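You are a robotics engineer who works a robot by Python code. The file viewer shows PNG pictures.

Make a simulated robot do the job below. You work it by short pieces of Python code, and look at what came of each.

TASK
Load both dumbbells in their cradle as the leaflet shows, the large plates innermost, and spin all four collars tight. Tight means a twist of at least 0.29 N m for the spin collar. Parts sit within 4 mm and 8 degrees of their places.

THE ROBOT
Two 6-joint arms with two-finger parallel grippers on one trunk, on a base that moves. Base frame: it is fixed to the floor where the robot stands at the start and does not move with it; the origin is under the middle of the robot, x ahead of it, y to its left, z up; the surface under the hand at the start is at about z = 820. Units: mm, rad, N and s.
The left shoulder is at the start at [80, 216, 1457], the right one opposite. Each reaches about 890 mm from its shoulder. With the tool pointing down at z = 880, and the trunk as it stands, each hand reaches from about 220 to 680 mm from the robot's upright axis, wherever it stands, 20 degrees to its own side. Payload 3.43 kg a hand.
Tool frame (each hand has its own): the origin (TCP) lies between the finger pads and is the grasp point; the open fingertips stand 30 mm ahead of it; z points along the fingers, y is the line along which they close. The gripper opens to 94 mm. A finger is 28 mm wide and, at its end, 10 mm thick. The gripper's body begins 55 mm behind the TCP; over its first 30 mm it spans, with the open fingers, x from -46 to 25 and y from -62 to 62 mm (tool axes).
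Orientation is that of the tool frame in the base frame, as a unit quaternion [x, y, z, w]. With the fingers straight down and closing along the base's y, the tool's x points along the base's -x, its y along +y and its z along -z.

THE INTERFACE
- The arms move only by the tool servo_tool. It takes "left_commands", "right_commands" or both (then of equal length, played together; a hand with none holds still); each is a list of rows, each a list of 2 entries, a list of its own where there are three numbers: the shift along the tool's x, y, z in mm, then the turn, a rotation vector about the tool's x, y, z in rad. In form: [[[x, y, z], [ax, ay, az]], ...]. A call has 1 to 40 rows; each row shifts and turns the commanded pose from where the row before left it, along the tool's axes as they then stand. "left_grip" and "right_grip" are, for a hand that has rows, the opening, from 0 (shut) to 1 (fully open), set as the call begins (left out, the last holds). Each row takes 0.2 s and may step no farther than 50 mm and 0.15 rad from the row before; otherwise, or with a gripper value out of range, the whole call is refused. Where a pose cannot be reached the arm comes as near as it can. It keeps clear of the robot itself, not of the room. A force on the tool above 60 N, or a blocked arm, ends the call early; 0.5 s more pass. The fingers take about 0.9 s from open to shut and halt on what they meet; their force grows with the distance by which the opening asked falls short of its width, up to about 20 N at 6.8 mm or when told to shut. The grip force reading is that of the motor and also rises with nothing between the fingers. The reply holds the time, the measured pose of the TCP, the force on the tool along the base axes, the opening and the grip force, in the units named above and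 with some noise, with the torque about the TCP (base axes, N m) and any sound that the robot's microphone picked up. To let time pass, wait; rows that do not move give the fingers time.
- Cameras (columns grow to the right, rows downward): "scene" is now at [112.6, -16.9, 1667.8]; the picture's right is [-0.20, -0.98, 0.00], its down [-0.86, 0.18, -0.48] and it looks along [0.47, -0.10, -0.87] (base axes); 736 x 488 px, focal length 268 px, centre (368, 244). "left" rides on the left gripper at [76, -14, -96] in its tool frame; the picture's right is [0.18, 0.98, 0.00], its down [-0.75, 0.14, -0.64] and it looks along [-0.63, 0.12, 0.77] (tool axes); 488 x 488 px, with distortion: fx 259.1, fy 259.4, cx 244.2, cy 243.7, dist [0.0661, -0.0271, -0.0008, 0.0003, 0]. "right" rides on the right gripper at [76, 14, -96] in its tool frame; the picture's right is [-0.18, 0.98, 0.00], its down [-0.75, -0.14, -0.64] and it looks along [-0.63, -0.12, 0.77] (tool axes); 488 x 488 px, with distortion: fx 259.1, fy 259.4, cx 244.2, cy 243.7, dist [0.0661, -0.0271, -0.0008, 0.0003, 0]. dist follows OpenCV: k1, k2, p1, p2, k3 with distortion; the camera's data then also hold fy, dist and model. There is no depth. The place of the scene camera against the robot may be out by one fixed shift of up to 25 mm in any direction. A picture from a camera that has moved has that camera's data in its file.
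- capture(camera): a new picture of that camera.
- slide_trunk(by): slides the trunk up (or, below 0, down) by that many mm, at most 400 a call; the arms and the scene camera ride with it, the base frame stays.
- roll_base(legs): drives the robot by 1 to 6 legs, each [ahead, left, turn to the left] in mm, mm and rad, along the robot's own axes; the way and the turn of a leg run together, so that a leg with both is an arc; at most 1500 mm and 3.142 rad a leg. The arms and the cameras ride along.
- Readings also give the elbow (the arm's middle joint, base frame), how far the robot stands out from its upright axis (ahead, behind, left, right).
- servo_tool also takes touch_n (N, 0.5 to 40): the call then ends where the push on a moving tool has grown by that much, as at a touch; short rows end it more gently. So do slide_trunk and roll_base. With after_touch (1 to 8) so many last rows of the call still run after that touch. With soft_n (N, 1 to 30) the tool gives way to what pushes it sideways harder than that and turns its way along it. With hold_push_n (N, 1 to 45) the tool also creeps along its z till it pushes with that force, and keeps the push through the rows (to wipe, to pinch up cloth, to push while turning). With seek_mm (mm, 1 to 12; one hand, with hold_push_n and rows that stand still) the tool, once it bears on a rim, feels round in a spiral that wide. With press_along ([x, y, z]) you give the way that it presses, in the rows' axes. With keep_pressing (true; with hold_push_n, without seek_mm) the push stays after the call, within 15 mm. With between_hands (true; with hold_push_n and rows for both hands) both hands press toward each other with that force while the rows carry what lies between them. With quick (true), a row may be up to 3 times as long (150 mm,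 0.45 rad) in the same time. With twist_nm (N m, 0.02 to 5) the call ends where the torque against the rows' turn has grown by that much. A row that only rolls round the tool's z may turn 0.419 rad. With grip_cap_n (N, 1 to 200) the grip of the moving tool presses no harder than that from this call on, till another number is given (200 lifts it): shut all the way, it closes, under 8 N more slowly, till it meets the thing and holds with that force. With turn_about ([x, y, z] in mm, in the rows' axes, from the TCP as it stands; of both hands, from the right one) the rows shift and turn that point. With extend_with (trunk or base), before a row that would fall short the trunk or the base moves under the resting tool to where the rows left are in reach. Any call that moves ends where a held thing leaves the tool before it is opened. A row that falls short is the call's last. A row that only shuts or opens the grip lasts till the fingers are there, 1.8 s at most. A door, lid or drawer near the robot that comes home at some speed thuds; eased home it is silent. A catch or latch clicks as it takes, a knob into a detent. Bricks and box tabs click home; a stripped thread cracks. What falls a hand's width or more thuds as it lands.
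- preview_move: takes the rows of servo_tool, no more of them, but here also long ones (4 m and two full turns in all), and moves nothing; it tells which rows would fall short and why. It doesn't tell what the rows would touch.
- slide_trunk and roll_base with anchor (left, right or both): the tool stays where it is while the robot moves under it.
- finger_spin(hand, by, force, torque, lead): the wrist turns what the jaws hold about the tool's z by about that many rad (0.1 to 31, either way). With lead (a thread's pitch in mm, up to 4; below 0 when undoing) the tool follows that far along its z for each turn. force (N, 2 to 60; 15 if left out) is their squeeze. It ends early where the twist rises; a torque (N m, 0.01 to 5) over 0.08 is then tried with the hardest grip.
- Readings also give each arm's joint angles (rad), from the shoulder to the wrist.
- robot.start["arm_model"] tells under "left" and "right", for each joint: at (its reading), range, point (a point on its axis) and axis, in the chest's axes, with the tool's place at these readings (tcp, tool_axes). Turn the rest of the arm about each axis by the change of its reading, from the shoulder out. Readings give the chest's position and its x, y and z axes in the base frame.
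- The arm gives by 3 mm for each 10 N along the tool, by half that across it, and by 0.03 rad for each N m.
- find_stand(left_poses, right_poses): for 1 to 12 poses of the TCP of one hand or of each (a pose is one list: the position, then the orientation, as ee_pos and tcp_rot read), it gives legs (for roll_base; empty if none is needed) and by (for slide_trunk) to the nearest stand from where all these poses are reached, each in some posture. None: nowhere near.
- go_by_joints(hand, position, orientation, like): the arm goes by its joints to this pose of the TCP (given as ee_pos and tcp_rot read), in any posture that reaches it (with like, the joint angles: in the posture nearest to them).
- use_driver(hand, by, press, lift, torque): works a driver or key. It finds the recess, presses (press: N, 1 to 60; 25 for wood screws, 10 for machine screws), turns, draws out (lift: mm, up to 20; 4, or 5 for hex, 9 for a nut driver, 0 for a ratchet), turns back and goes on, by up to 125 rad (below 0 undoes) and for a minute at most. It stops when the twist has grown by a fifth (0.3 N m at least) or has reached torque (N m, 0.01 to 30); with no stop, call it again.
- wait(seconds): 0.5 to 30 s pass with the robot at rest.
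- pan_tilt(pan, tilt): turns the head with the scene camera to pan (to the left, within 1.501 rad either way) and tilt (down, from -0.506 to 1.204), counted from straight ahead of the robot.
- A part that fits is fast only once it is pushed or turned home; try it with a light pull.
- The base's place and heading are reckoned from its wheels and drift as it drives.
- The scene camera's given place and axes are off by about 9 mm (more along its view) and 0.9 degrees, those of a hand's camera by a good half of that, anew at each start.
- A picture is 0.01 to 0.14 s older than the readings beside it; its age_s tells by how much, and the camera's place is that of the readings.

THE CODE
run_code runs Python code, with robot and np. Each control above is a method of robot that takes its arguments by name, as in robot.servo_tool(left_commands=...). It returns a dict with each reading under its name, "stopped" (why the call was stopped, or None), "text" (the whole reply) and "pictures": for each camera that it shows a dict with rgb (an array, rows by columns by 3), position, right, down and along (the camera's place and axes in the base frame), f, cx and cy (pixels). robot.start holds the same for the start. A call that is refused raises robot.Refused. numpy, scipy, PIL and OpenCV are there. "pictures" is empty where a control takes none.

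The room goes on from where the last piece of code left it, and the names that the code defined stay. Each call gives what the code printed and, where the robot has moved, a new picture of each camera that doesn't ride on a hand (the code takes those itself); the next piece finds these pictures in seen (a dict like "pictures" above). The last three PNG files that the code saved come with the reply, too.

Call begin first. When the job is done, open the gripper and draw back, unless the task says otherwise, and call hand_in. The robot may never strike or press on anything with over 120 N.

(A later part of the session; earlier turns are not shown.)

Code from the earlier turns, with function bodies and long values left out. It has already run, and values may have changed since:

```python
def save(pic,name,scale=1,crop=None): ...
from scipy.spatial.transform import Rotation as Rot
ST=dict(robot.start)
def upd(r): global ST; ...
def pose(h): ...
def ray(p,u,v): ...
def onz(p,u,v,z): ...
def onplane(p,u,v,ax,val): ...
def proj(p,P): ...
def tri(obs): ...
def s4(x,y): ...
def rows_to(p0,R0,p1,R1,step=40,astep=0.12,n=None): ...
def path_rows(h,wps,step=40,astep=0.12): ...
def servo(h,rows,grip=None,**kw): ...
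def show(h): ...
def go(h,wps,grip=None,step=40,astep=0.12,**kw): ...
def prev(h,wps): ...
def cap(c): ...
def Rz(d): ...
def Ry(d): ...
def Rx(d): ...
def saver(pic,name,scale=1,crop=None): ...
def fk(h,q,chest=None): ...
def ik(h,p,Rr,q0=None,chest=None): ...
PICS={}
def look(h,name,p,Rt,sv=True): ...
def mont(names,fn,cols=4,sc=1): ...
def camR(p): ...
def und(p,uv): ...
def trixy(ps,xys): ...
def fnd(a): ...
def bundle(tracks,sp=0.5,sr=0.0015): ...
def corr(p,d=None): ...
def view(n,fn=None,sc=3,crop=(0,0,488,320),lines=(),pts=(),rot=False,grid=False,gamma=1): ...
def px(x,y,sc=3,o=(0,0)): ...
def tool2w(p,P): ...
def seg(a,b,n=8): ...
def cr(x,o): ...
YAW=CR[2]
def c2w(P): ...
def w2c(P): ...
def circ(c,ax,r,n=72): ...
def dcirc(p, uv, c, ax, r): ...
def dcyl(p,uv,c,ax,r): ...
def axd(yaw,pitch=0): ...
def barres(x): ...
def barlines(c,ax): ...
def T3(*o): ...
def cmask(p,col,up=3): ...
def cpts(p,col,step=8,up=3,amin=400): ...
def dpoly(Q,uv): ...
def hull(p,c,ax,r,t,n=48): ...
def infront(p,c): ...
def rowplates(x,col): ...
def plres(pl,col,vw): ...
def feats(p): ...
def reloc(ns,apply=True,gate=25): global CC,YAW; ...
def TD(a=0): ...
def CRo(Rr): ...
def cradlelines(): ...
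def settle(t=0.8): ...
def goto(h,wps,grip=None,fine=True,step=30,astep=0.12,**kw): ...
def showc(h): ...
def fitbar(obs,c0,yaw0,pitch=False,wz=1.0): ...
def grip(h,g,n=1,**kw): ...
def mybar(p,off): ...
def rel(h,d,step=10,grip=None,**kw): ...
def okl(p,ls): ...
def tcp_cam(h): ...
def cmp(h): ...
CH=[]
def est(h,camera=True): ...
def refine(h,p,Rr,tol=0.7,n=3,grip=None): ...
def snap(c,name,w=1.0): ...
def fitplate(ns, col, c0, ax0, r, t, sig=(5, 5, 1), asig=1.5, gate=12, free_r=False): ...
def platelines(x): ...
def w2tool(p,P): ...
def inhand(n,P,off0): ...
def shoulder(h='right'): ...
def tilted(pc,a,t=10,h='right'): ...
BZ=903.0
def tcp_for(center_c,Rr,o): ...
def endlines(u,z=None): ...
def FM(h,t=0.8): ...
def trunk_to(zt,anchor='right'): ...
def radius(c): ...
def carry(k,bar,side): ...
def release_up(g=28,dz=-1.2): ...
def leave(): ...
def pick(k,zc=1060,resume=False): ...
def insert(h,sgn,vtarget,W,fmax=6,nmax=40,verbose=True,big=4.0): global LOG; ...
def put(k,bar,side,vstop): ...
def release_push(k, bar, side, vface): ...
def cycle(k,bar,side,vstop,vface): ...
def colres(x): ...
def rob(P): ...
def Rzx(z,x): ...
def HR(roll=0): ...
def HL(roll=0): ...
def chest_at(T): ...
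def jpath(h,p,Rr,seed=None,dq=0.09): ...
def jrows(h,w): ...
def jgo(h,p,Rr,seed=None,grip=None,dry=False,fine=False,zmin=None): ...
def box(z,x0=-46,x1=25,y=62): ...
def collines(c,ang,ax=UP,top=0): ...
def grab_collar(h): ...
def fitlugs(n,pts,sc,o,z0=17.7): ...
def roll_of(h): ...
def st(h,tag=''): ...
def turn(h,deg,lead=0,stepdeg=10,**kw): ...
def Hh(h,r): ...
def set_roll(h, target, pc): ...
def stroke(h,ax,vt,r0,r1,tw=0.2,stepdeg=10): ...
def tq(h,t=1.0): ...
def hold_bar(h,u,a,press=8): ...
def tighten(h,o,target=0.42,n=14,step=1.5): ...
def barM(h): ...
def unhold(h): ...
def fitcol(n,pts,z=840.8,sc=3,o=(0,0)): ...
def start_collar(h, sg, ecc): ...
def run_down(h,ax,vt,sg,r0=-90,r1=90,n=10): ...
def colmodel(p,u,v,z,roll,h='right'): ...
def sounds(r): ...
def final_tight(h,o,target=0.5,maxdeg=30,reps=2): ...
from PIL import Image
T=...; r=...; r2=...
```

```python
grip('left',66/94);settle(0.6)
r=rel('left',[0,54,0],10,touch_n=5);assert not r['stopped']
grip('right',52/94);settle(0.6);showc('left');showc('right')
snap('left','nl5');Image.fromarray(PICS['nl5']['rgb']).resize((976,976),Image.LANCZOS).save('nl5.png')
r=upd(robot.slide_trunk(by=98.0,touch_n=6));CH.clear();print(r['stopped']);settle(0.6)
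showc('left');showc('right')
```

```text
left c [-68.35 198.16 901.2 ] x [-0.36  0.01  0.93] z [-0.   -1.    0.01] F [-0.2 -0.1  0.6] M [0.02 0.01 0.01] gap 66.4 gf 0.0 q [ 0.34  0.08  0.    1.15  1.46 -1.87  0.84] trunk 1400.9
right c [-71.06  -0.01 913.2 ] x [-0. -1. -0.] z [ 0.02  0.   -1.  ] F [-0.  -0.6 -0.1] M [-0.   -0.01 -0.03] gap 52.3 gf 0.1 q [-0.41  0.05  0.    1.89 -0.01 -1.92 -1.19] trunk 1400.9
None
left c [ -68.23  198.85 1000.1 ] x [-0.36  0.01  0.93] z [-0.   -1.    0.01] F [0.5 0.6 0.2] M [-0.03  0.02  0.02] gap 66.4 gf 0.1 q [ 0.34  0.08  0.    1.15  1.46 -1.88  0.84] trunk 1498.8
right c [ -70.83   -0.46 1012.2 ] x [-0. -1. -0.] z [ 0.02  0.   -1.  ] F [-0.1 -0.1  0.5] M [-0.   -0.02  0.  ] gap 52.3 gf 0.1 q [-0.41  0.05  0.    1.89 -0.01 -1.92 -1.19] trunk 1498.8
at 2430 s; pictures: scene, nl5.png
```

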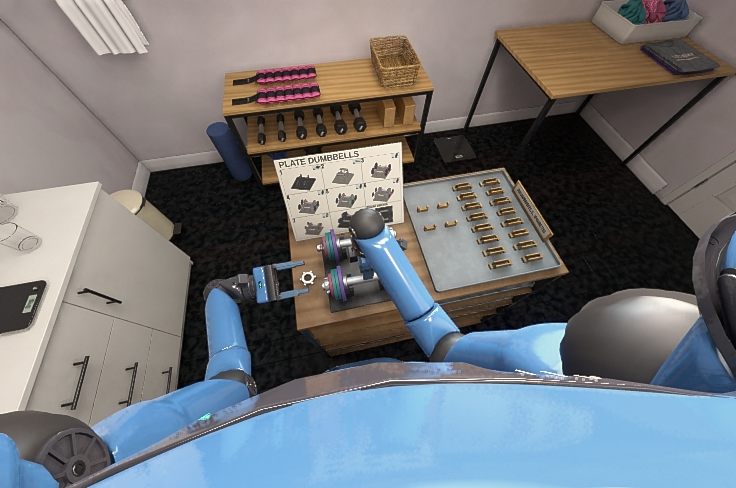

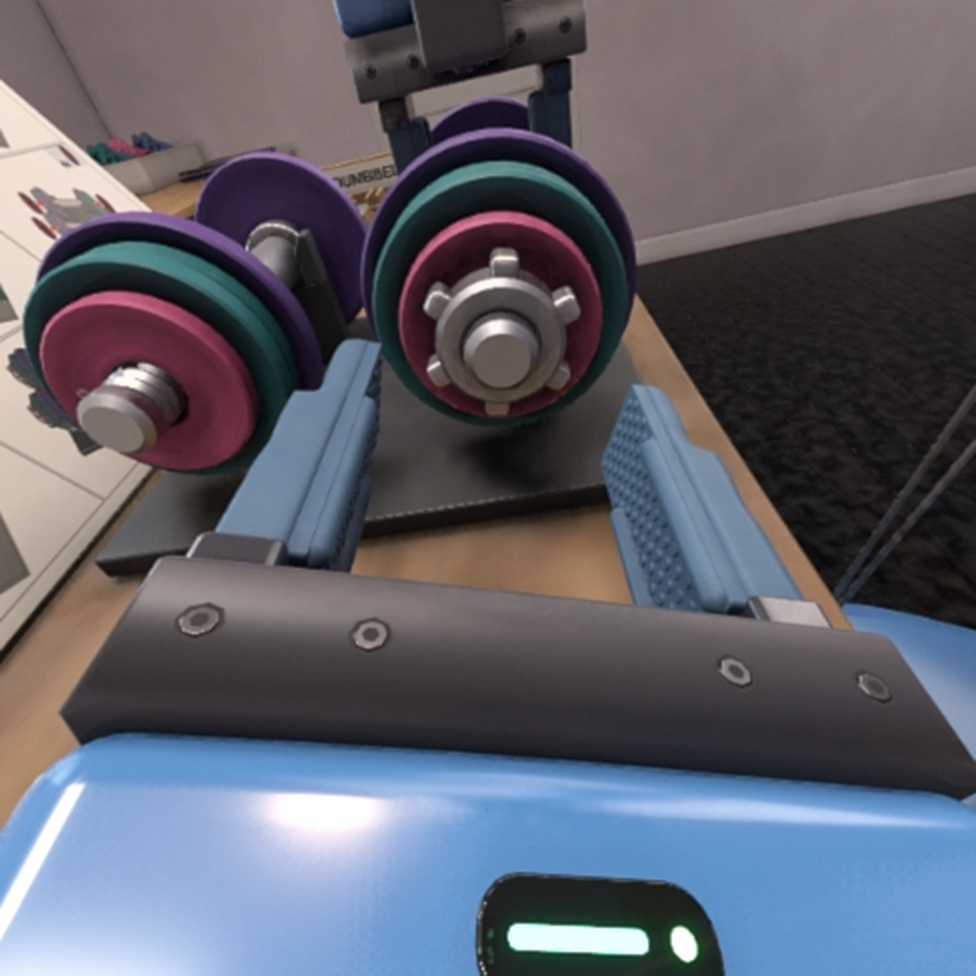

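```python
for q6 in (1.5,-1.5,0):
    try: jgo('left',c2w([-1,190,1000]),TD(-90),[0,0.3,0,1.4,0,-1.7,q6],dry=True)
    except Exception as e: print('err',e)
```

```text
left 25 [-0.23  0.18  0.    1.69 -0.   -1.86 -1.32] every row is in reach tips min [-79.89 148.01 930.69] max [ -1.   190.   993.64]
left 25 [-0.23  0.18  0.    1.69 -0.   -1.86 -1.32] every row is in reach tips min [-79.89 148.01 930.69] max [ -1.   190.   993.64]
left 25 [-0.23  0.18  0.    1.69 -0.   -1.86 -1.32] every row is in reach tips min [-79.89 148.01 930.69] max [ -1.   190.   993.64]
at 2430 s; pictures: scene
```

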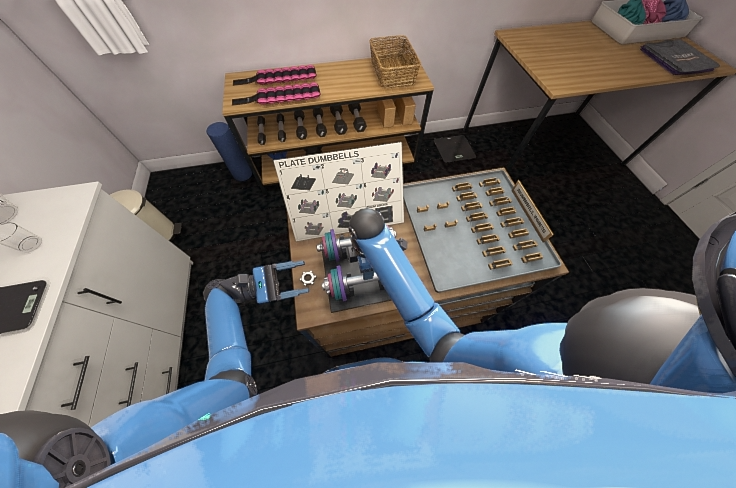

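```python
r=goto('left',[(c2w([-60,240,1030]),HL(10))],fine=False,step=20);showc('left')
jgo('left',c2w([-1,200,1030]),TD(-90),[0,0.3,0,1.4,0,-1.7,-1.3],dry=True)
```

```text
left c [ -61.4   239.48 1029.  ] x [-0.18 -0.    0.98] z [-0. -1. -0.] F [-0.2 -0.3 -0.2] M [ 0.01  0.03 -0.02] gap 66.4 gf 0.1 q [ 0.44  0.1   0.    1.22  1.46 -1.97  1.12] trunk 1498.8
left 28 [-0.2   0.19  0.    1.77 -0.   -1.96 -1.34] every row is in reach tips min [-69.24 178.24 960.48] max [  -1.    203.08 1022.57]
at 2431 s; pictures: scene
```

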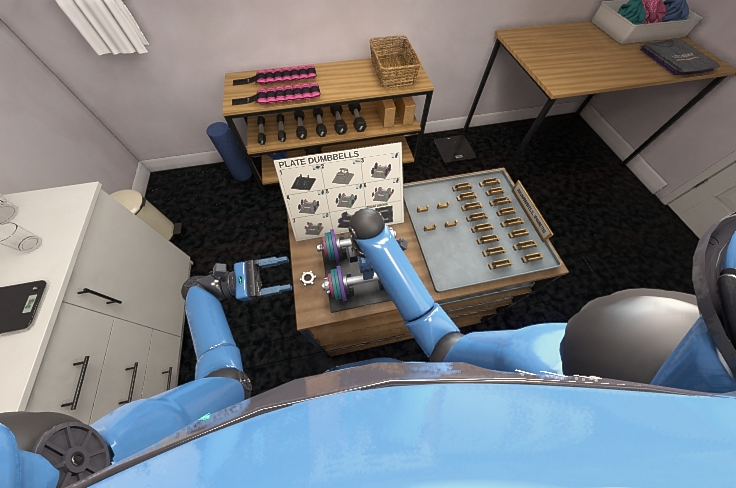

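```python
jgo('left',c2w([-1,200,1030]),TD(-90),[0,0.3,0,1.4,0,-1.7,-1.3],grip=72/94,zmin=950)
r=goto('left',[(c2w([-1,190,1000]),TD(-90)),(c2w([-1,190,890]),TD(-90))],step=15,touch_n=5);showc('left')
snap('left','lc0')
cpts=[c2w([-1+24.83*np.cos(np.radians(30+60*j)),190+24.83*np.sin(np.radians(30+60*j)),836.3]) for j in range(6)]
view('lc0','lc0.png',3,(0,0,488,320),lines=collines(c2w([-1,190,838.3]),30),pts=cpts)
```

```text
left c [ -0.94 188.37 890.2 ] x [ 0.01  1.   -0.  ] z [ 0. -0. -1.] F [-0.5 -0.4 -1.1] M [0.   0.   0.01] gap 72.5 gf 0.1 q [-0.23  0.17  0.    1.35 -0.   -1.51 -1.32] trunk 1498.8
at 2450 s; pictures: scene, lc0.png
```

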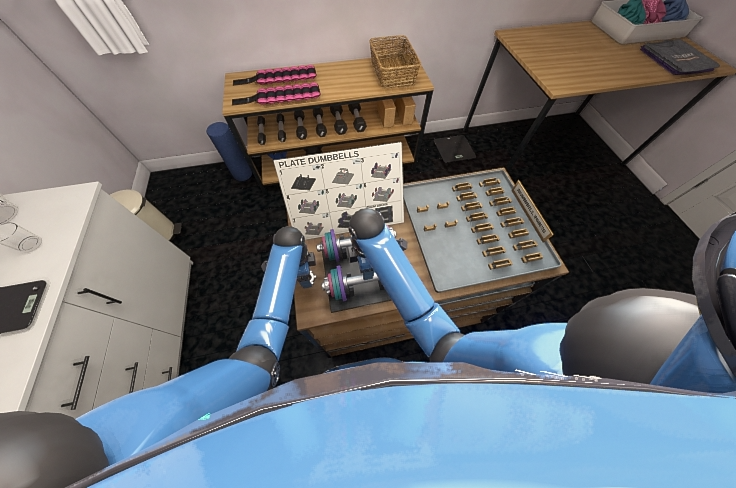

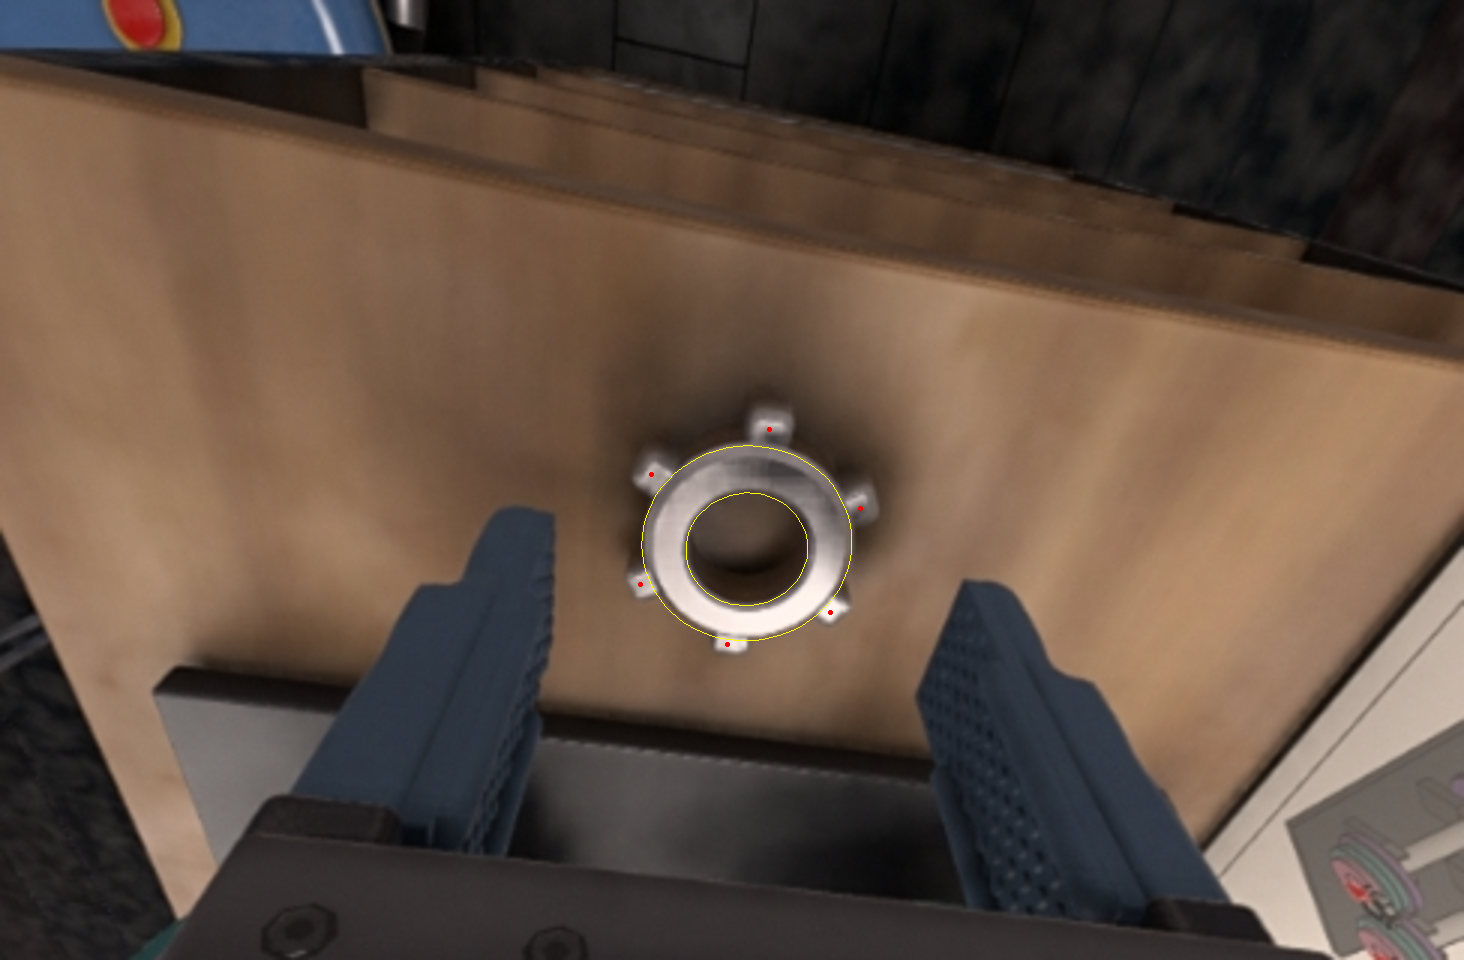

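```python
r=goto('left',[(c2w([-0.7,190.3,880]),TD(-90))],step=5,touch_n=4);print(w2c(est('left')[0]))
grab_collar('left');showc('left')
snap('left','lc1');view('lc1','lc1.png',6,(150,130,350,290))
```

```text
[ -1.43 189.46 880.16]
STOPPED stopped in row 12 (left hand): the force on the tool changed by as much as was asked; the commanded pose now lies on the row's line, as far along as the tool got
floor touch [ -1.56 189.99 850.1 ] True [0.5, 0.3, 1.0]
left c [ -1.61 189.8  851.8 ] x [0. 1. 0.] z [-0.  0. -1.] F [0.  0.1 0.7] M [ 0.02  0.05 -0.02] gap 53.5 gf 20.0 q [-0.23  0.2   0.    1.18 -0.   -1.39 -1.32] trunk 1498.8
left c [ -1.22 190.85 881.9 ] x [0. 1. 0.] z [-0.  0. -1.] F [-0.1  0.6 -1.7] M [-0.01  0.02 -0.02] gap 53.5 gf 20.1 q [-0.23  0.18  0.    1.31 -0.   -1.49 -1.32] trunk 1498.8
at 2466 s; pictures: scene, lc1.png
```

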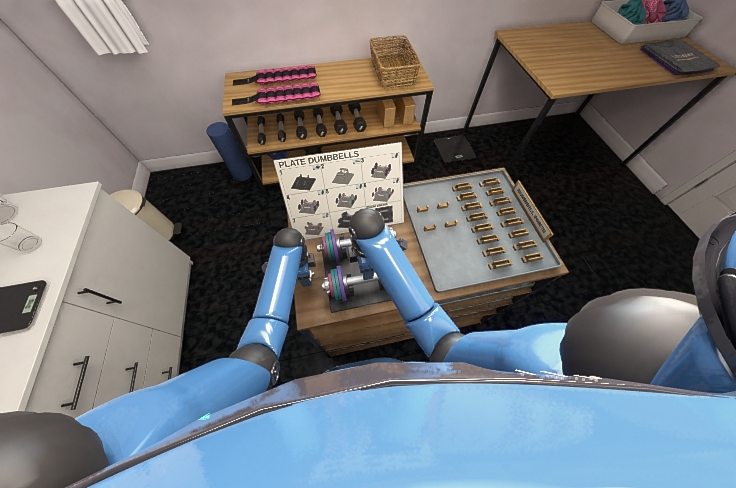

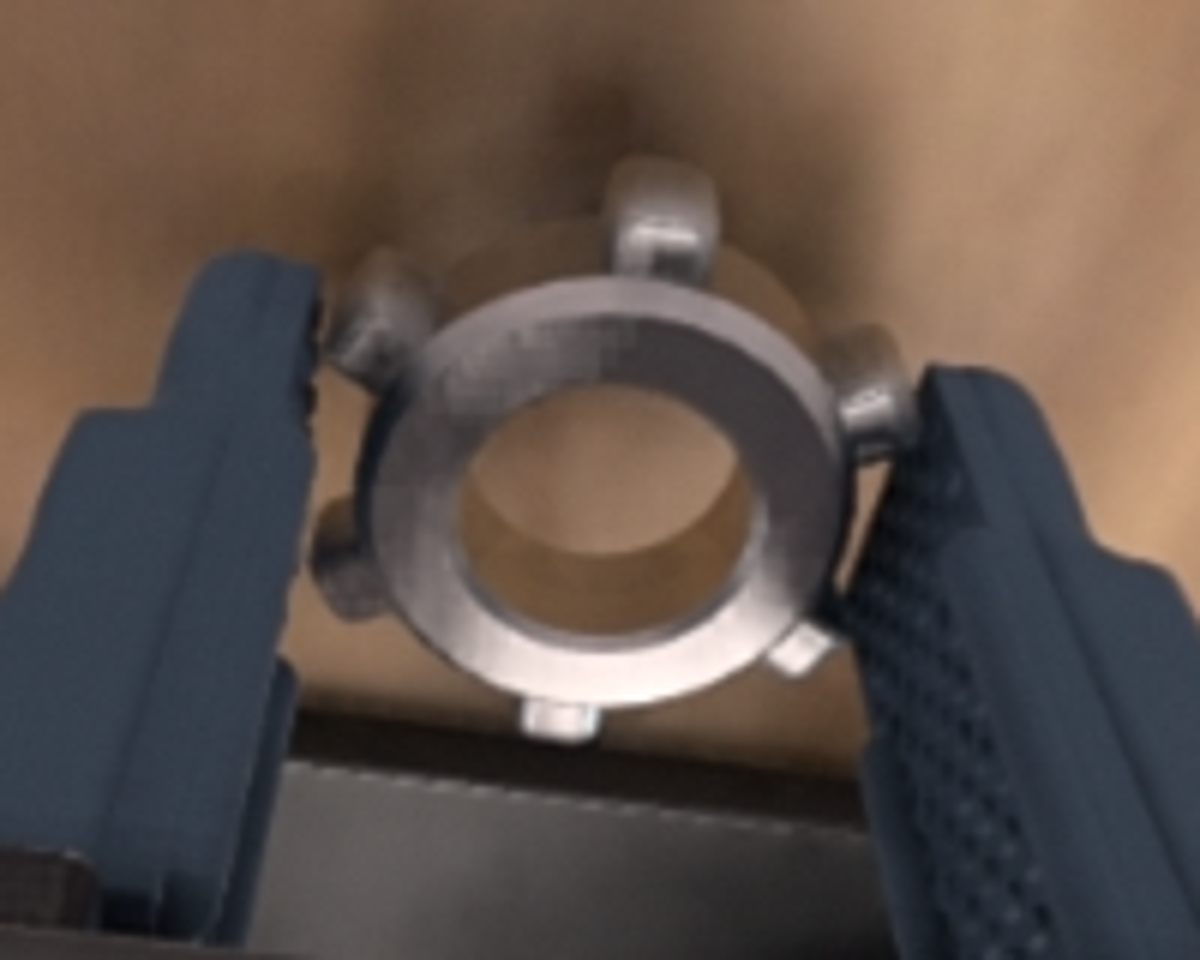

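```python
x=fitlugs('lc1',[(662,247),(873,420),(800,647),(560,718),(374,350)],6,(150,130))
p=PICS['lc1']
T=lambda a,b,c:tool2w(p,[a,b,c])
ls=[np.array([T(x[0]+r*np.cos(t),x[1]+r*np.sin(t),z) for t in np.linspace(0,2*np.pi,60)]) for r,z in((12.84,x[2]-2),(22.1,x[2]-0.3))]
view('lc1','lc1.png',6,(150,130,350,290),lines=ls)
r=goto('left',[(c2w([-1,195,900]),TD(-90)),(c2w([-1,205,1030]),TD(-90))],step=15,fine=False);showc('left')
jgo('left',c2w([-20,240,1030]),HL(0),[0.3,0.1,0,1.2,1.5,-1.8,1.2],dry=True)
print(prev('right',[(c2w([-70,0,1040]),TD(90)),(c2w([70,0,1046]),TD(90))]))
print(prev('left',[(c2w([-1,205,1030]),TD(-90))]))
```

```text
lugs [-0.31  0.05 17.55 -0.63] 0.2447288140897779
left c [   0.39  203.26 1029.9 ] x [0. 1. 0.] z [-0.  0. -1.] F [-0.3  0.6 -1.5] M [0.03 0.   0.02] gap 53.5 gf 19.3 q [-0.2   0.19  0.    1.76 -0.   -1.96 -1.35] trunk 1498.8
left 30 [ 0.4   0.23  0.    1.06  1.46 -1.93  1.27] every row is in reach tips min [-41.16 174.09 960.83] max [  -3.33  210.   1030.  ]
every row is in reach
every row is in reach
at 2468 s; pictures: scene, lc1.png
```

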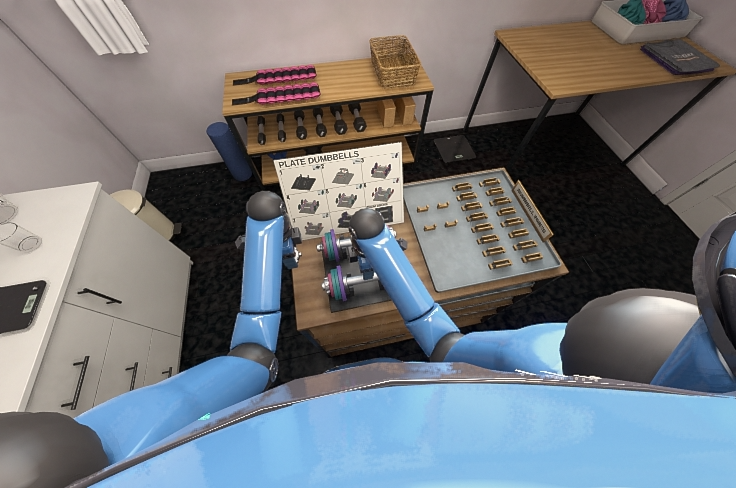

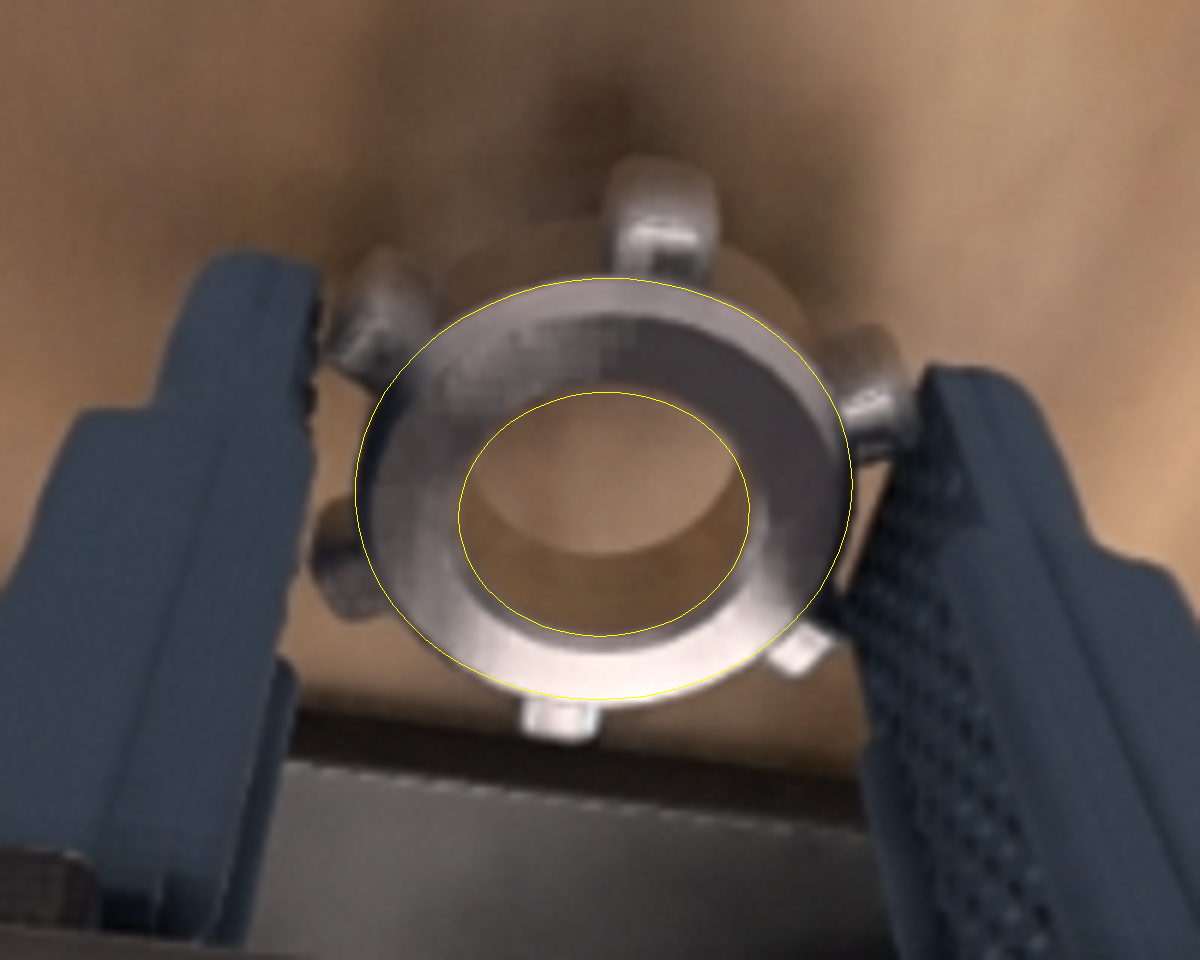

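```python
jgo('left',c2w([-20,240,1030]),HL(0),[0.3,0.1,0,1.2,1.5,-1.8,1.2],zmin=950);showc('left')
def TDt(a,t): return Rot.from_rotvec(Rz(YAW).apply([0,-1,0])*np.radians(t))*TD(a)
for D in (129,135,140,150):
    for t in (0,6,10):
        Rr=TDt(90,t);pz=c2w([70,0,902.3+D])-14*Rr.apply([0,0,1])
        print(D,t,w2c(pz),ik('right',pz,Rr,np.array(ST['right_joint angles'],float)),prev('right',[(c2w([-70,0,1040]),TD(90)),(pz,Rr)])[:60])
    for v in (200,145):
        print(D,'left',v,ik('left',c2w([70,v,902.5+D]),HL(0),np.array(ST['left_joint angles'],float)),prev('left',[(c2w([70,v,902.5+D]),HL(0))])[:60])
```

```text
left c [ -20.6   242.55 1027.1 ] x [0.   0.01 1.  ] z [ 0.   -1.    0.01] F [ 0.1 -0.8 -2. ] M [ 0.01 -0.01 -0.04] gap 53.5 gf 20.2 q [ 0.41  0.23  0.    1.04  1.46 -1.94  1.26] trunk 1498.8
129 0 [  70.     0.  1045.3] (array([-0.3 ,  0.44,  0.  ,  1.44,  0.  , -1.89, -1.29]), np.float64(3.68621878114931e-13)) every row is in reach
129 6 [  68.54   -0.   1045.22] (array([-0.31,  0.38,  0.  ,  1.54, -0.03, -1.82, -1.29]), np.float64(2.529128497700468e-13)) every row is in reach
129 10 [  67.57    0.   1045.09] (array([-0.32,  0.34,  0.  ,  1.59, -0.05, -1.76, -1.28]), np.float64(3.100393797047772e-13)) every row is in reach
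129 left 200 (array([ 0.25,  0.54,  0.  ,  0.56,  1.46, -1.78,  1.09]), np.float64(1.1310368061309274e-12)) every row is in reach
129 left 145 (array([ 0.14,  0.49,  0.  ,  0.66,  1.52, -1.68,  1.14]), np.float64(5.155252204236252e-13)) every row is in reach
135 0 [  70.     0.  1051.3] (array([-0.3 ,  0.45,  0.  ,  1.46,  0.  , -1.9 , -1.29]), np.float64(3.5538195595125604e-13)) every row is in reach
135 6 [  68.54   -0.   1051.22] (array([-0.31,  0.38,  0.  ,  1.55, -0.03, -1.83, -1.29]), np.float64(5.970527062158788e-13)) every row is in reach
135 10 [  67.57    0.   1051.09] (array([-0.32,  0.34,  0.  ,  1.61, -0.05, -1.78, -1.29]), np.float64(2.6023509877843983e-13)) every row is in reach
135 left 200 (array([ 0.25,  0.52,  0.  ,  0.62,  1.47, -1.78,  1.13]), np.float64(3.7017546164261225e-13)) every row is in reach
135 left 145 (array([ 0.14,  0.47,  0.  ,  0.71,  1.53, -1.68,  1.18]), np.float64(4.0635497373707905e-13)) every row is in reach
140 0 [  70.     0.  1056.3] (array([-0.3 ,  0.45,  0.  ,  1.47,  0.  , -1.92, -1.29]), np.float64(1.4645163519010514e-13)) every row is in reach
140 6 [  68.54   -0.   1056.22] (array([-0.31,  0.39,  0.  ,  1.56, -0.03, -1.85, -1.29]), np.float64(1.9328968862484658e-13)) every row is in reach
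140 10 [  67.57    0.   1056.09] (array([-0.32,  0.35,  0.  ,  1.62, -0.05, -1.8 , -1.29]), np.float64(6.077388103411452e-13)) every row is in reach
140 left 200 (array([ 0.25,  0.5 ,  0.  ,  0.67,  1.48, -1.78,  1.16]), np.float64(2.77967920187258e-13)) every row is in reach
140 left 145 (array([ 0.14,  0.45,  0.  ,  0.75,  1.53, -1.68,  1.21]), np.float64(2.714668121235463e-12)) every row is in reach
150 0 [  70.     0.  1066.3] (array([-0.3 ,  0.46,  0.  ,  1.49,  0.  , -1.94, -1.29]), np.float64(2.483983561932137e-13)) every row is in reach
150 6 [  68.54   -0.   1066.22] (array([-0.31,  0.4 ,  0.  ,  1.58, -0.03, -1.88, -1.29]), np.float64(1.3786504329021676e-13)) every row is in reach
150 10 [  67.57    0.   1066.09] (array([-0.32,  0.35,  0.  ,  1.64, -0.05, -1.82, -1.29]), np.float64(3.9368752761785564e-13)) every row is in reach
150 left 200 (array([ 0.25,  0.48,  0.  ,  0.75,  1.49, -1.79,  1.22]), np.float64(3.3989655138843157e-13)) every row is in reach
150 left 145 (array([ 0.14,  0.43,  0.  ,  0.83,  1.53, -1.68,  1.26]), np.float64(2.294162451096573e-13)) every row is in reach
at 2475 s; pictures: scene
```

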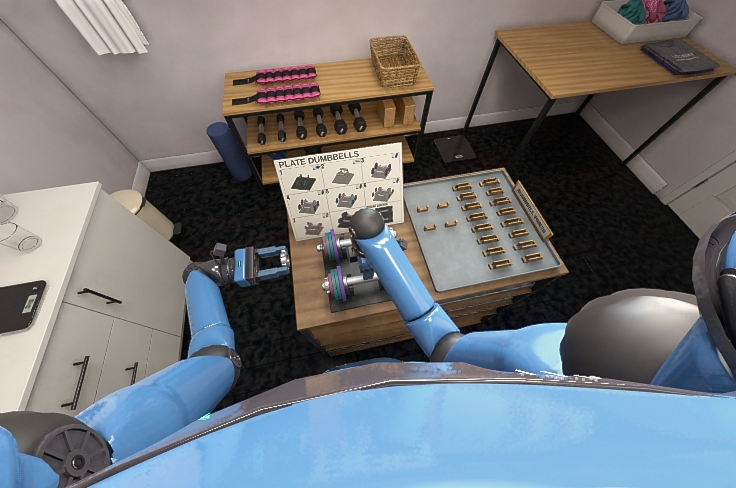

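```python
D=145;Rr=TDt(90,6);pz=c2w([70,0,902.3+D])-14*Rr.apply([0,0,1])
r=goto('right',[(c2w([-70,0,1040]),TD(90)),(pz,Rr)],step=20);showc('right')
r=goto('left',[(c2w([69.5,195,902.8+D]),HL(0))],step=15);showc('left')
print([ (k,w2c(ST[k])) for k in ST if 'elbow' in k])
r=upd(robot.slide_trunk(by=-90.0,touch_n=6));CH.clear();print(r['stopped']);settle(0.6)
showc('left');showc('right')
snap('right','fr0');snap('left','fl0')
view('fr0','fr0.png',2,(0,0,488,400),lines=endlines(70)+[np.array([c2w([70+s*14.5,v,BZ]) for v in(-60,60)]) for s in(1,-1)])
view('fl0','fl0.png',2,(0,0,488,400),lines=endlines(70)+endlines(-69.5))
```

```text
right c [  68.17   -1.58 1061.  ] x [ 0. -1. -0.] z [ 0.1   0.   -0.99] F [-0.3  0.7  0.2] M [0.01 0.01 0.02] gap 52.3 gf 0.1 q [-0.31  0.39  0.    1.58 -0.03 -1.86 -1.29] trunk 1499.5
left c [  68.57  195.57 1047.6 ] x [-0. -0.  1.] z [ 0. -1. -0.] F [-0.  -0.1 -1.7] M [-0.01  0.   -0.01] gap 53.5 gf 19.8 q [ 0.25  0.47  0.    0.74  1.49 -1.78  1.21] trunk 1499.5
[('left_elbow', array([-210.13,  336.2 , 1195.5 ])), ('right_elbow', array([-244.8 ,  -87.71, 1175.6 ]))]
None
left c [ 68.8  195.73 956.4 ] x [-0. -0.  1.] z [ 0. -1. -0.] F [-0.6 -0.3 -1.4] M [ 0.04 -0.02  0.04] gap 53.5 gf 19.8 q [ 0.25  0.48  0.    0.73  1.49 -1.78  1.2 ] trunk 1410.8
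right c [ 68.06   1.38 971.8 ] x [ 0. -1. -0.] z [ 0.1   0.   -0.99] F [-0.5  0.3  0.2] M [-0.01 -0.01  0.01] gap 52.3 gf 0.2 q [-0.31  0.39  0.    1.57 -0.03 -1.86 -1.29] trunk 1410.8
at 2498 s; pictures: scene, fr0.png, fl0.png
```

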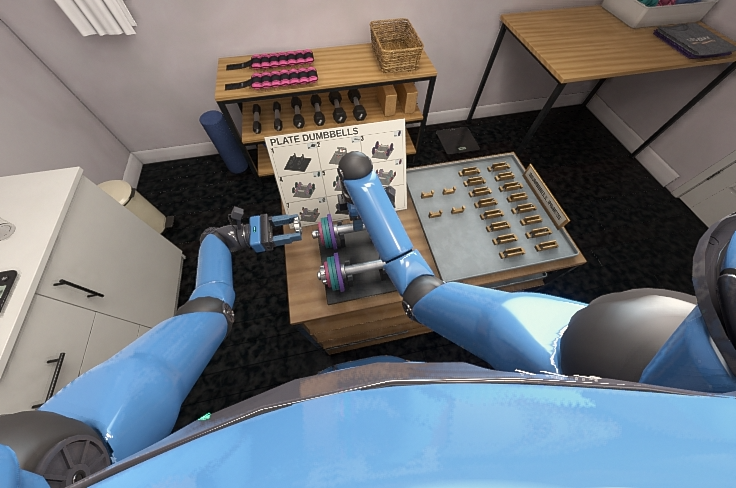

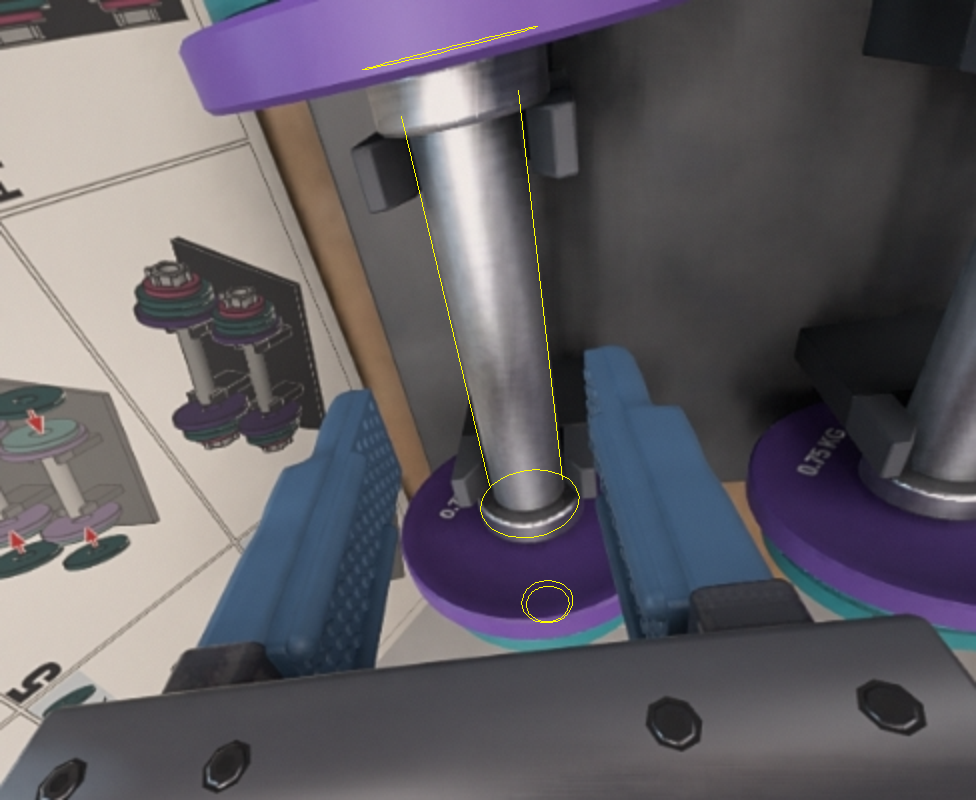

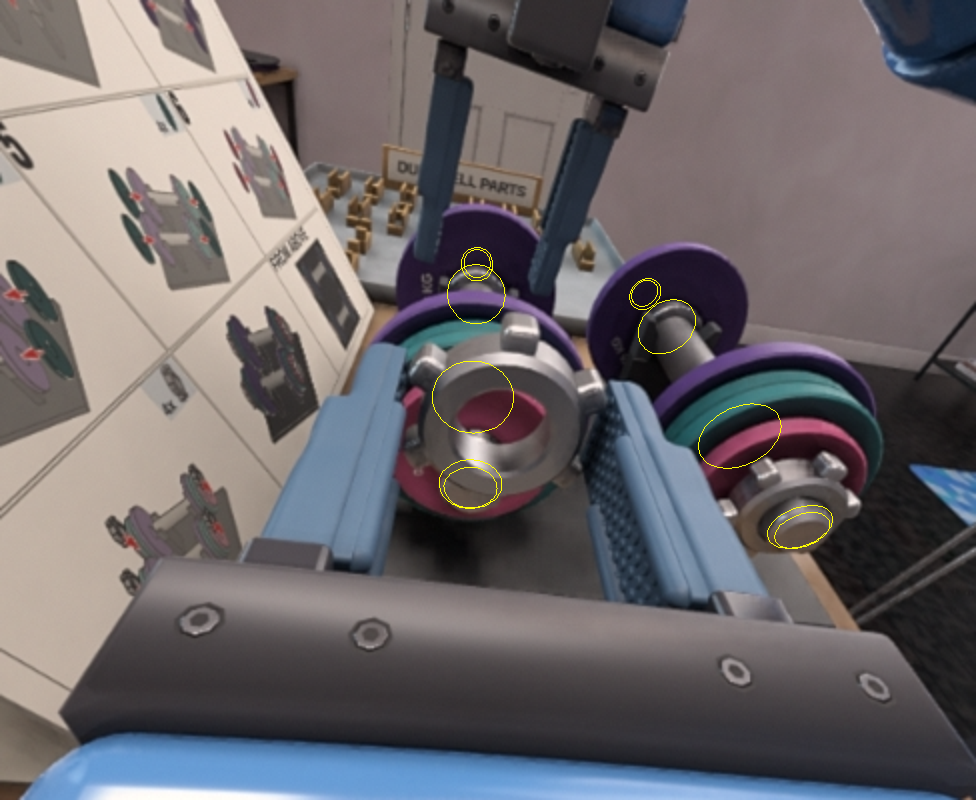

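```python
r=upd(robot.slide_trunk(by=-55.0,touch_n=5));CH.clear();print(r['stopped']);settle(0.8)
showc('left');showc('right')
assert not r['stopped']
grip('right',0);F,M=FM('right',1.0);print(F,M)
for i in range(3):
    if abs(F[0])<2:break
    rel('right',[0.2*F[0],0,0]);F,M=FM('right',0.6);print(F,M)
rel('right',[0,0,-2.4],1);print(FM('right',0.6),ST['right_finger_gap'])
r=goto('left',[(c2w([69.5,181,903.3]),HL(0))],step=5,touch_n=4);print(w2c(est('left')[0]));showc('left');showc('right')
snap('left','fl1')
view('fl1','fl1.png',5,(140,80,360,280),lines=endlines(70)+[circ(c2w([70,113,BZ-0.3]),axd(YAW+90),37)])
```

```text
None
left c [ 67.56 195.03 902.6 ] x [-0. -0.  1.] z [ 0. -1. -0.] F [ 0.8 -0.7 -2. ] M [ 0.05 -0.01 -0.01] gap 53.5 gf 20.2 q [ 0.25  0.48  0.    0.72  1.49 -1.78  1.19] trunk 1356.2
right c [ 68.59   1.5  916.2 ] x [ 0. -1. -0.] z [ 0.1   0.   -0.99] F [0.1 0.4 0.6] M [0.01 0.01 0.03] gap 52.3 gf 0.0 q [-0.31  0.39  0.    1.57 -0.03 -1.86 -1.29] trunk 1356.2
[-1.31 -2.31 -0.6 ] [0.01 0.01 0.05]
(array([ 0.14, -2.76,  1.6 ]), array([0.02, 0.11, 0.01])) 28.2
[ 69.81 181.23 903.51]
left c [ 69.28 181.96 902.6 ] x [0. 0. 1.] z [-0. -1.  0.] F [-0.7  0.4 -2. ] M [0.05 0.   0.01] gap 53.5 gf 19.6 q [ 0.22  0.47  0.    0.74  1.5  -1.76  1.2 ] trunk 1356.2
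right c [ 67.65   0.74 915.3 ] x [ 0. -1. -0.] z [ 0.1   0.   -0.99] F [-0.6 -3.6  2.1] M [ 0.02  0.05 -0.01] gap 28.2 gf 19.9 q [-0.31  0.39  0.    1.57 -0.03 -1.86 -1.29] trunk 1356.2
at 2513 s; pictures: scene, fl1.png
```

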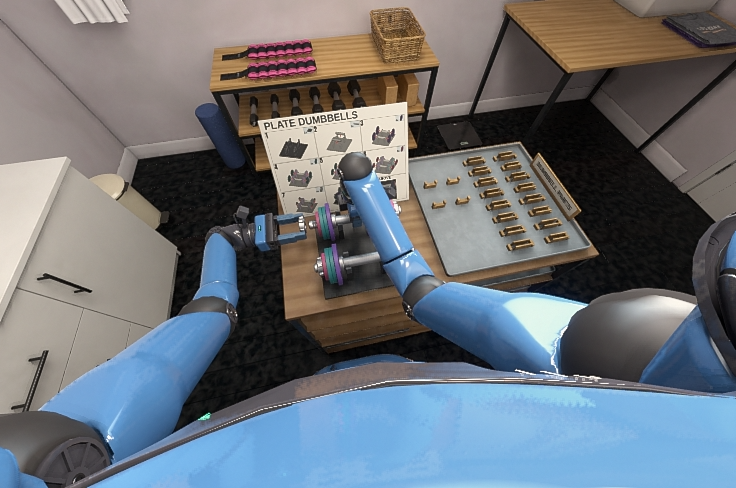

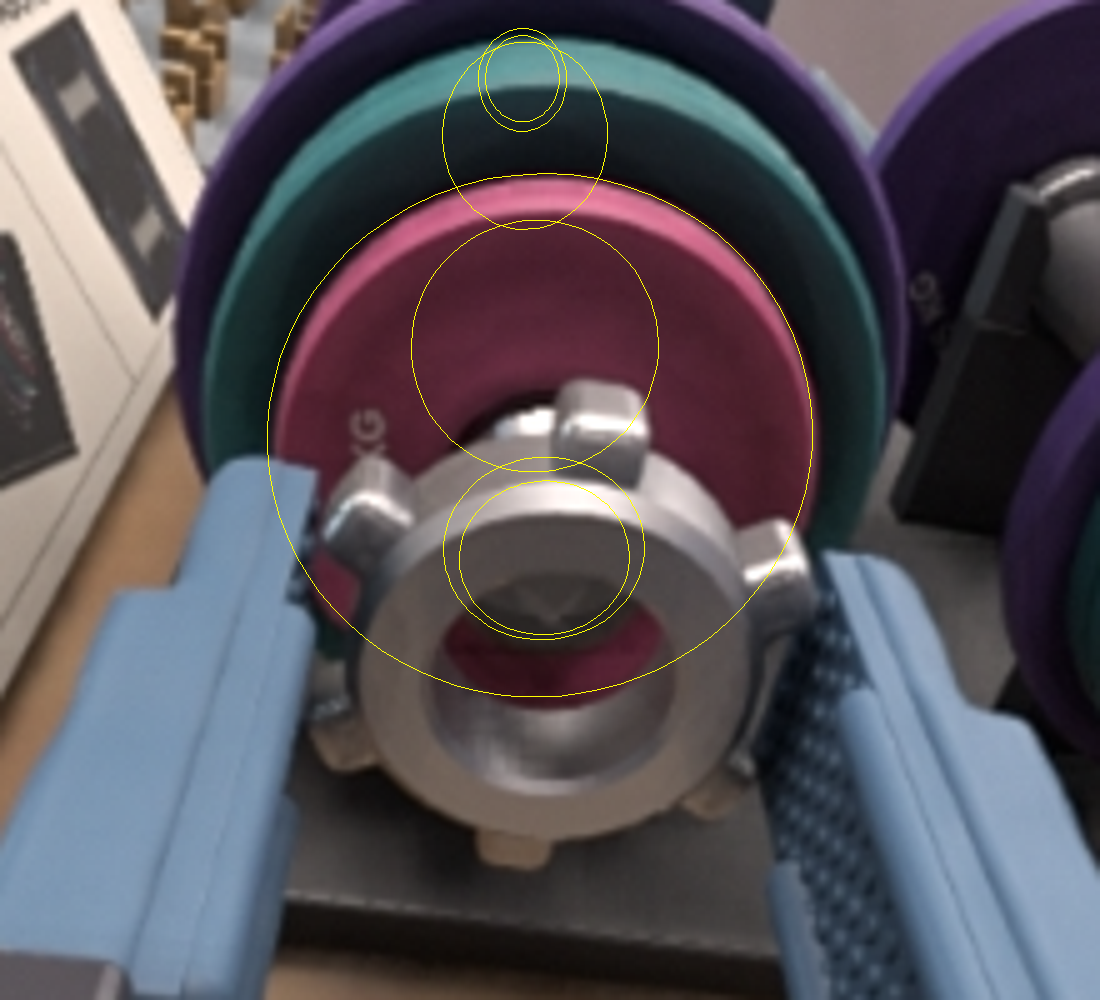

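```python
print(BZ)
rel('right',[0,0,-2.0],1);print(FM('right',0.6))
rel('left',[-0.8,0,-0.5],1);settle(0.6);print(w2c(est('left')[0]))
ok=start_collar('left',-1,(-0.3,0.05));print(ok)
showc('left');showc('right')
snap('left','fl2');Image.fromarray(PICS['fl2']['rgb']).resize((976,976),Image.LANCZOS).save('fl2.png')
```

```text
903.0
(array([-3.37, -4.29,  5.8 ]), array([-0.  ,  0.1 ,  0.04]))
[ 70.03 181.32 903.79]
[[ 68.4 173.6 903.    0.4   0.6   0. ]
 [ 69.2 172.  902.2  -0.5   0.7  -1.3]
 [ 69.2 171.9 902.    0.9  -1.1  -3.9]
 [ 69.5 170.3 902.4   0.5  -1.7   4. ]
 [ 69.2 170.2 902.2   2.3   1.5   0.9]
 [ 68.9 170.3 902.3   4.6   2.8  -2.5]
 [ 69.5 170.4 902.5   4.4   0.2   0.5]
 [ 69.2 170.  902.3   7.1  -1.    0. ]
 [ 69.6 170.3 902.5   5.8  -0.2   2. ]]
fwd p [ 69.  169.9 902.8] roll 45 F [ 3.9  2.5 -3.2] M [ 0.09  0.06 -0.02] gap 53.0
fwd p [ 68.6 168.8 901.9] roll 90 F [ 1.9  2.8 -1.8] M [ 0.07  0.04 -0.01] gap 53.4
advance 1.8759185433927144
pull 0.1539865977103806 [ 68.83 169.29 902.14]
pull 1.7434002377736273 [ 68.5  169.3  902.02]
pull 3.8783172341955012 [ 68.54 169.35 902.07]
True
left c [ 68.62 169.18 901.6 ] x [-1. -0.  0.] z [ 0. -1. -0.] F [ 3.7 -3.9  1.2] M [0.1  0.06 0.06] gap 53.4 gf 19.6 q [ 0.19  0.46  0.    0.76  1.51 -1.73 -0.36] trunk 1357.0
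right c [ 67.67   0.84 915.3 ] x [ 0. -1. -0.] z [ 0.1   0.   -0.99] F [-2.5 -2.7  6.5] M [-0.12  0.03  0.05] gap 28.2 gf 19.6 q [-0.32  0.39  0.    1.57 -0.03 -1.85 -1.29] trunk 1357.0
at 2535 s; pictures: scene, fl2.png
```

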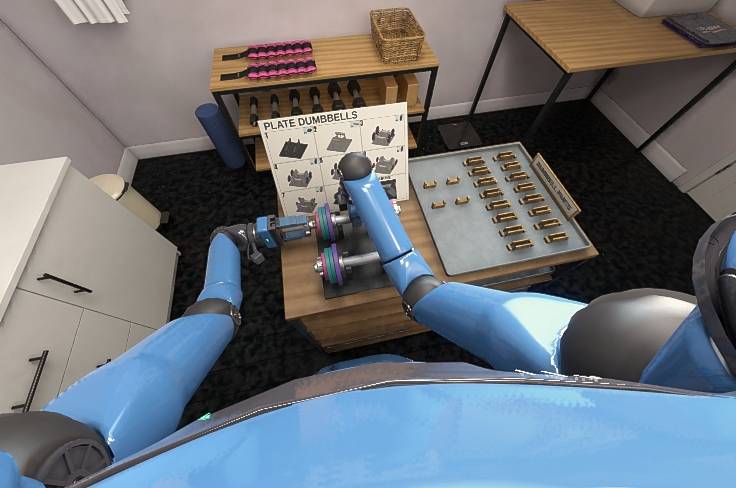

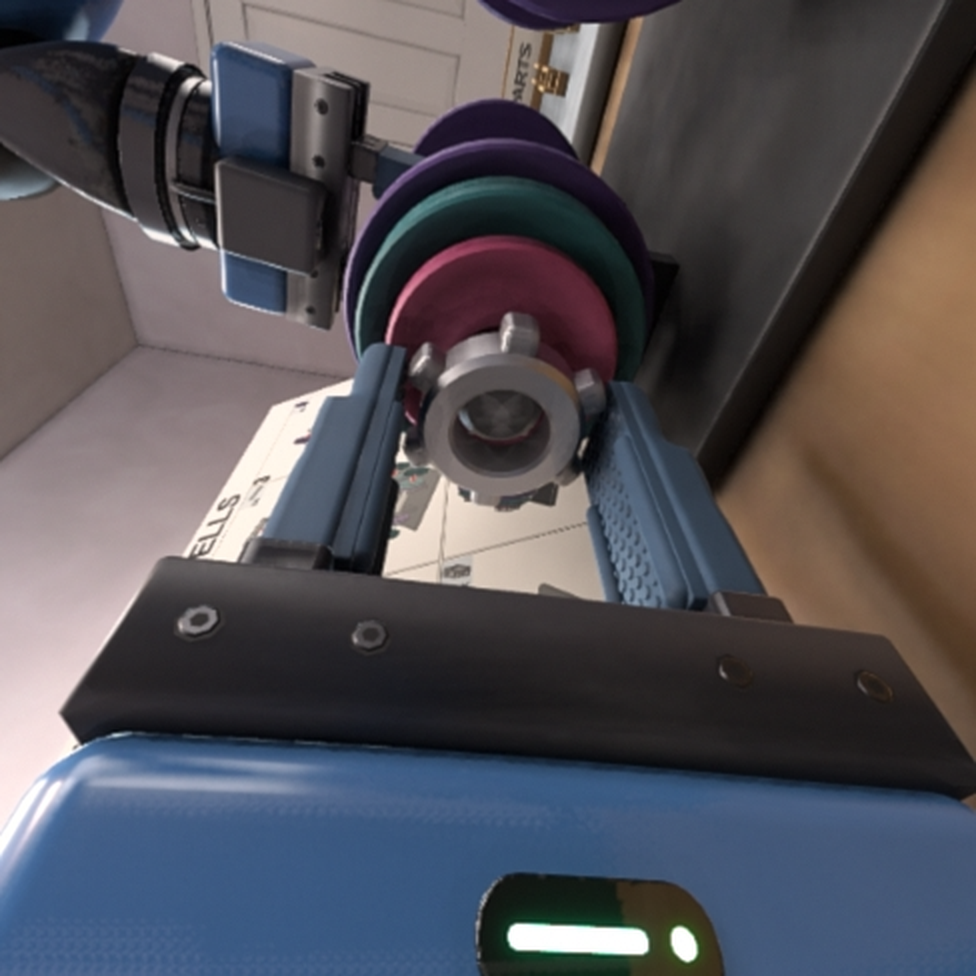

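```python
servo('left',[[[0,0,1.5],[0,0,0]]]);st('left','back')
grip('left',65/94);settle(0.5)
r=turn('left',-170,touch_n=4);print(r['stopped']);st('left','rolled')
snap('left','fl3');Image.fromarray(PICS['fl3']['rgb']).resize((976,976),Image.LANCZOS).save('fl3.png')
```

```text
back p [ 68.6 169.4 902.2] roll 90 F [ 0.9 -1.2 -4.1] M [0.09 0.01 0.03] gap 53.4
None
rolled p [ 68.8 168.1 902.8] roll -80 F [ 0.  -1.   0.3] M [-0.01  0.   -0.01] gap 65.5
at 2543 s; pictures: scene, fl3.png
```

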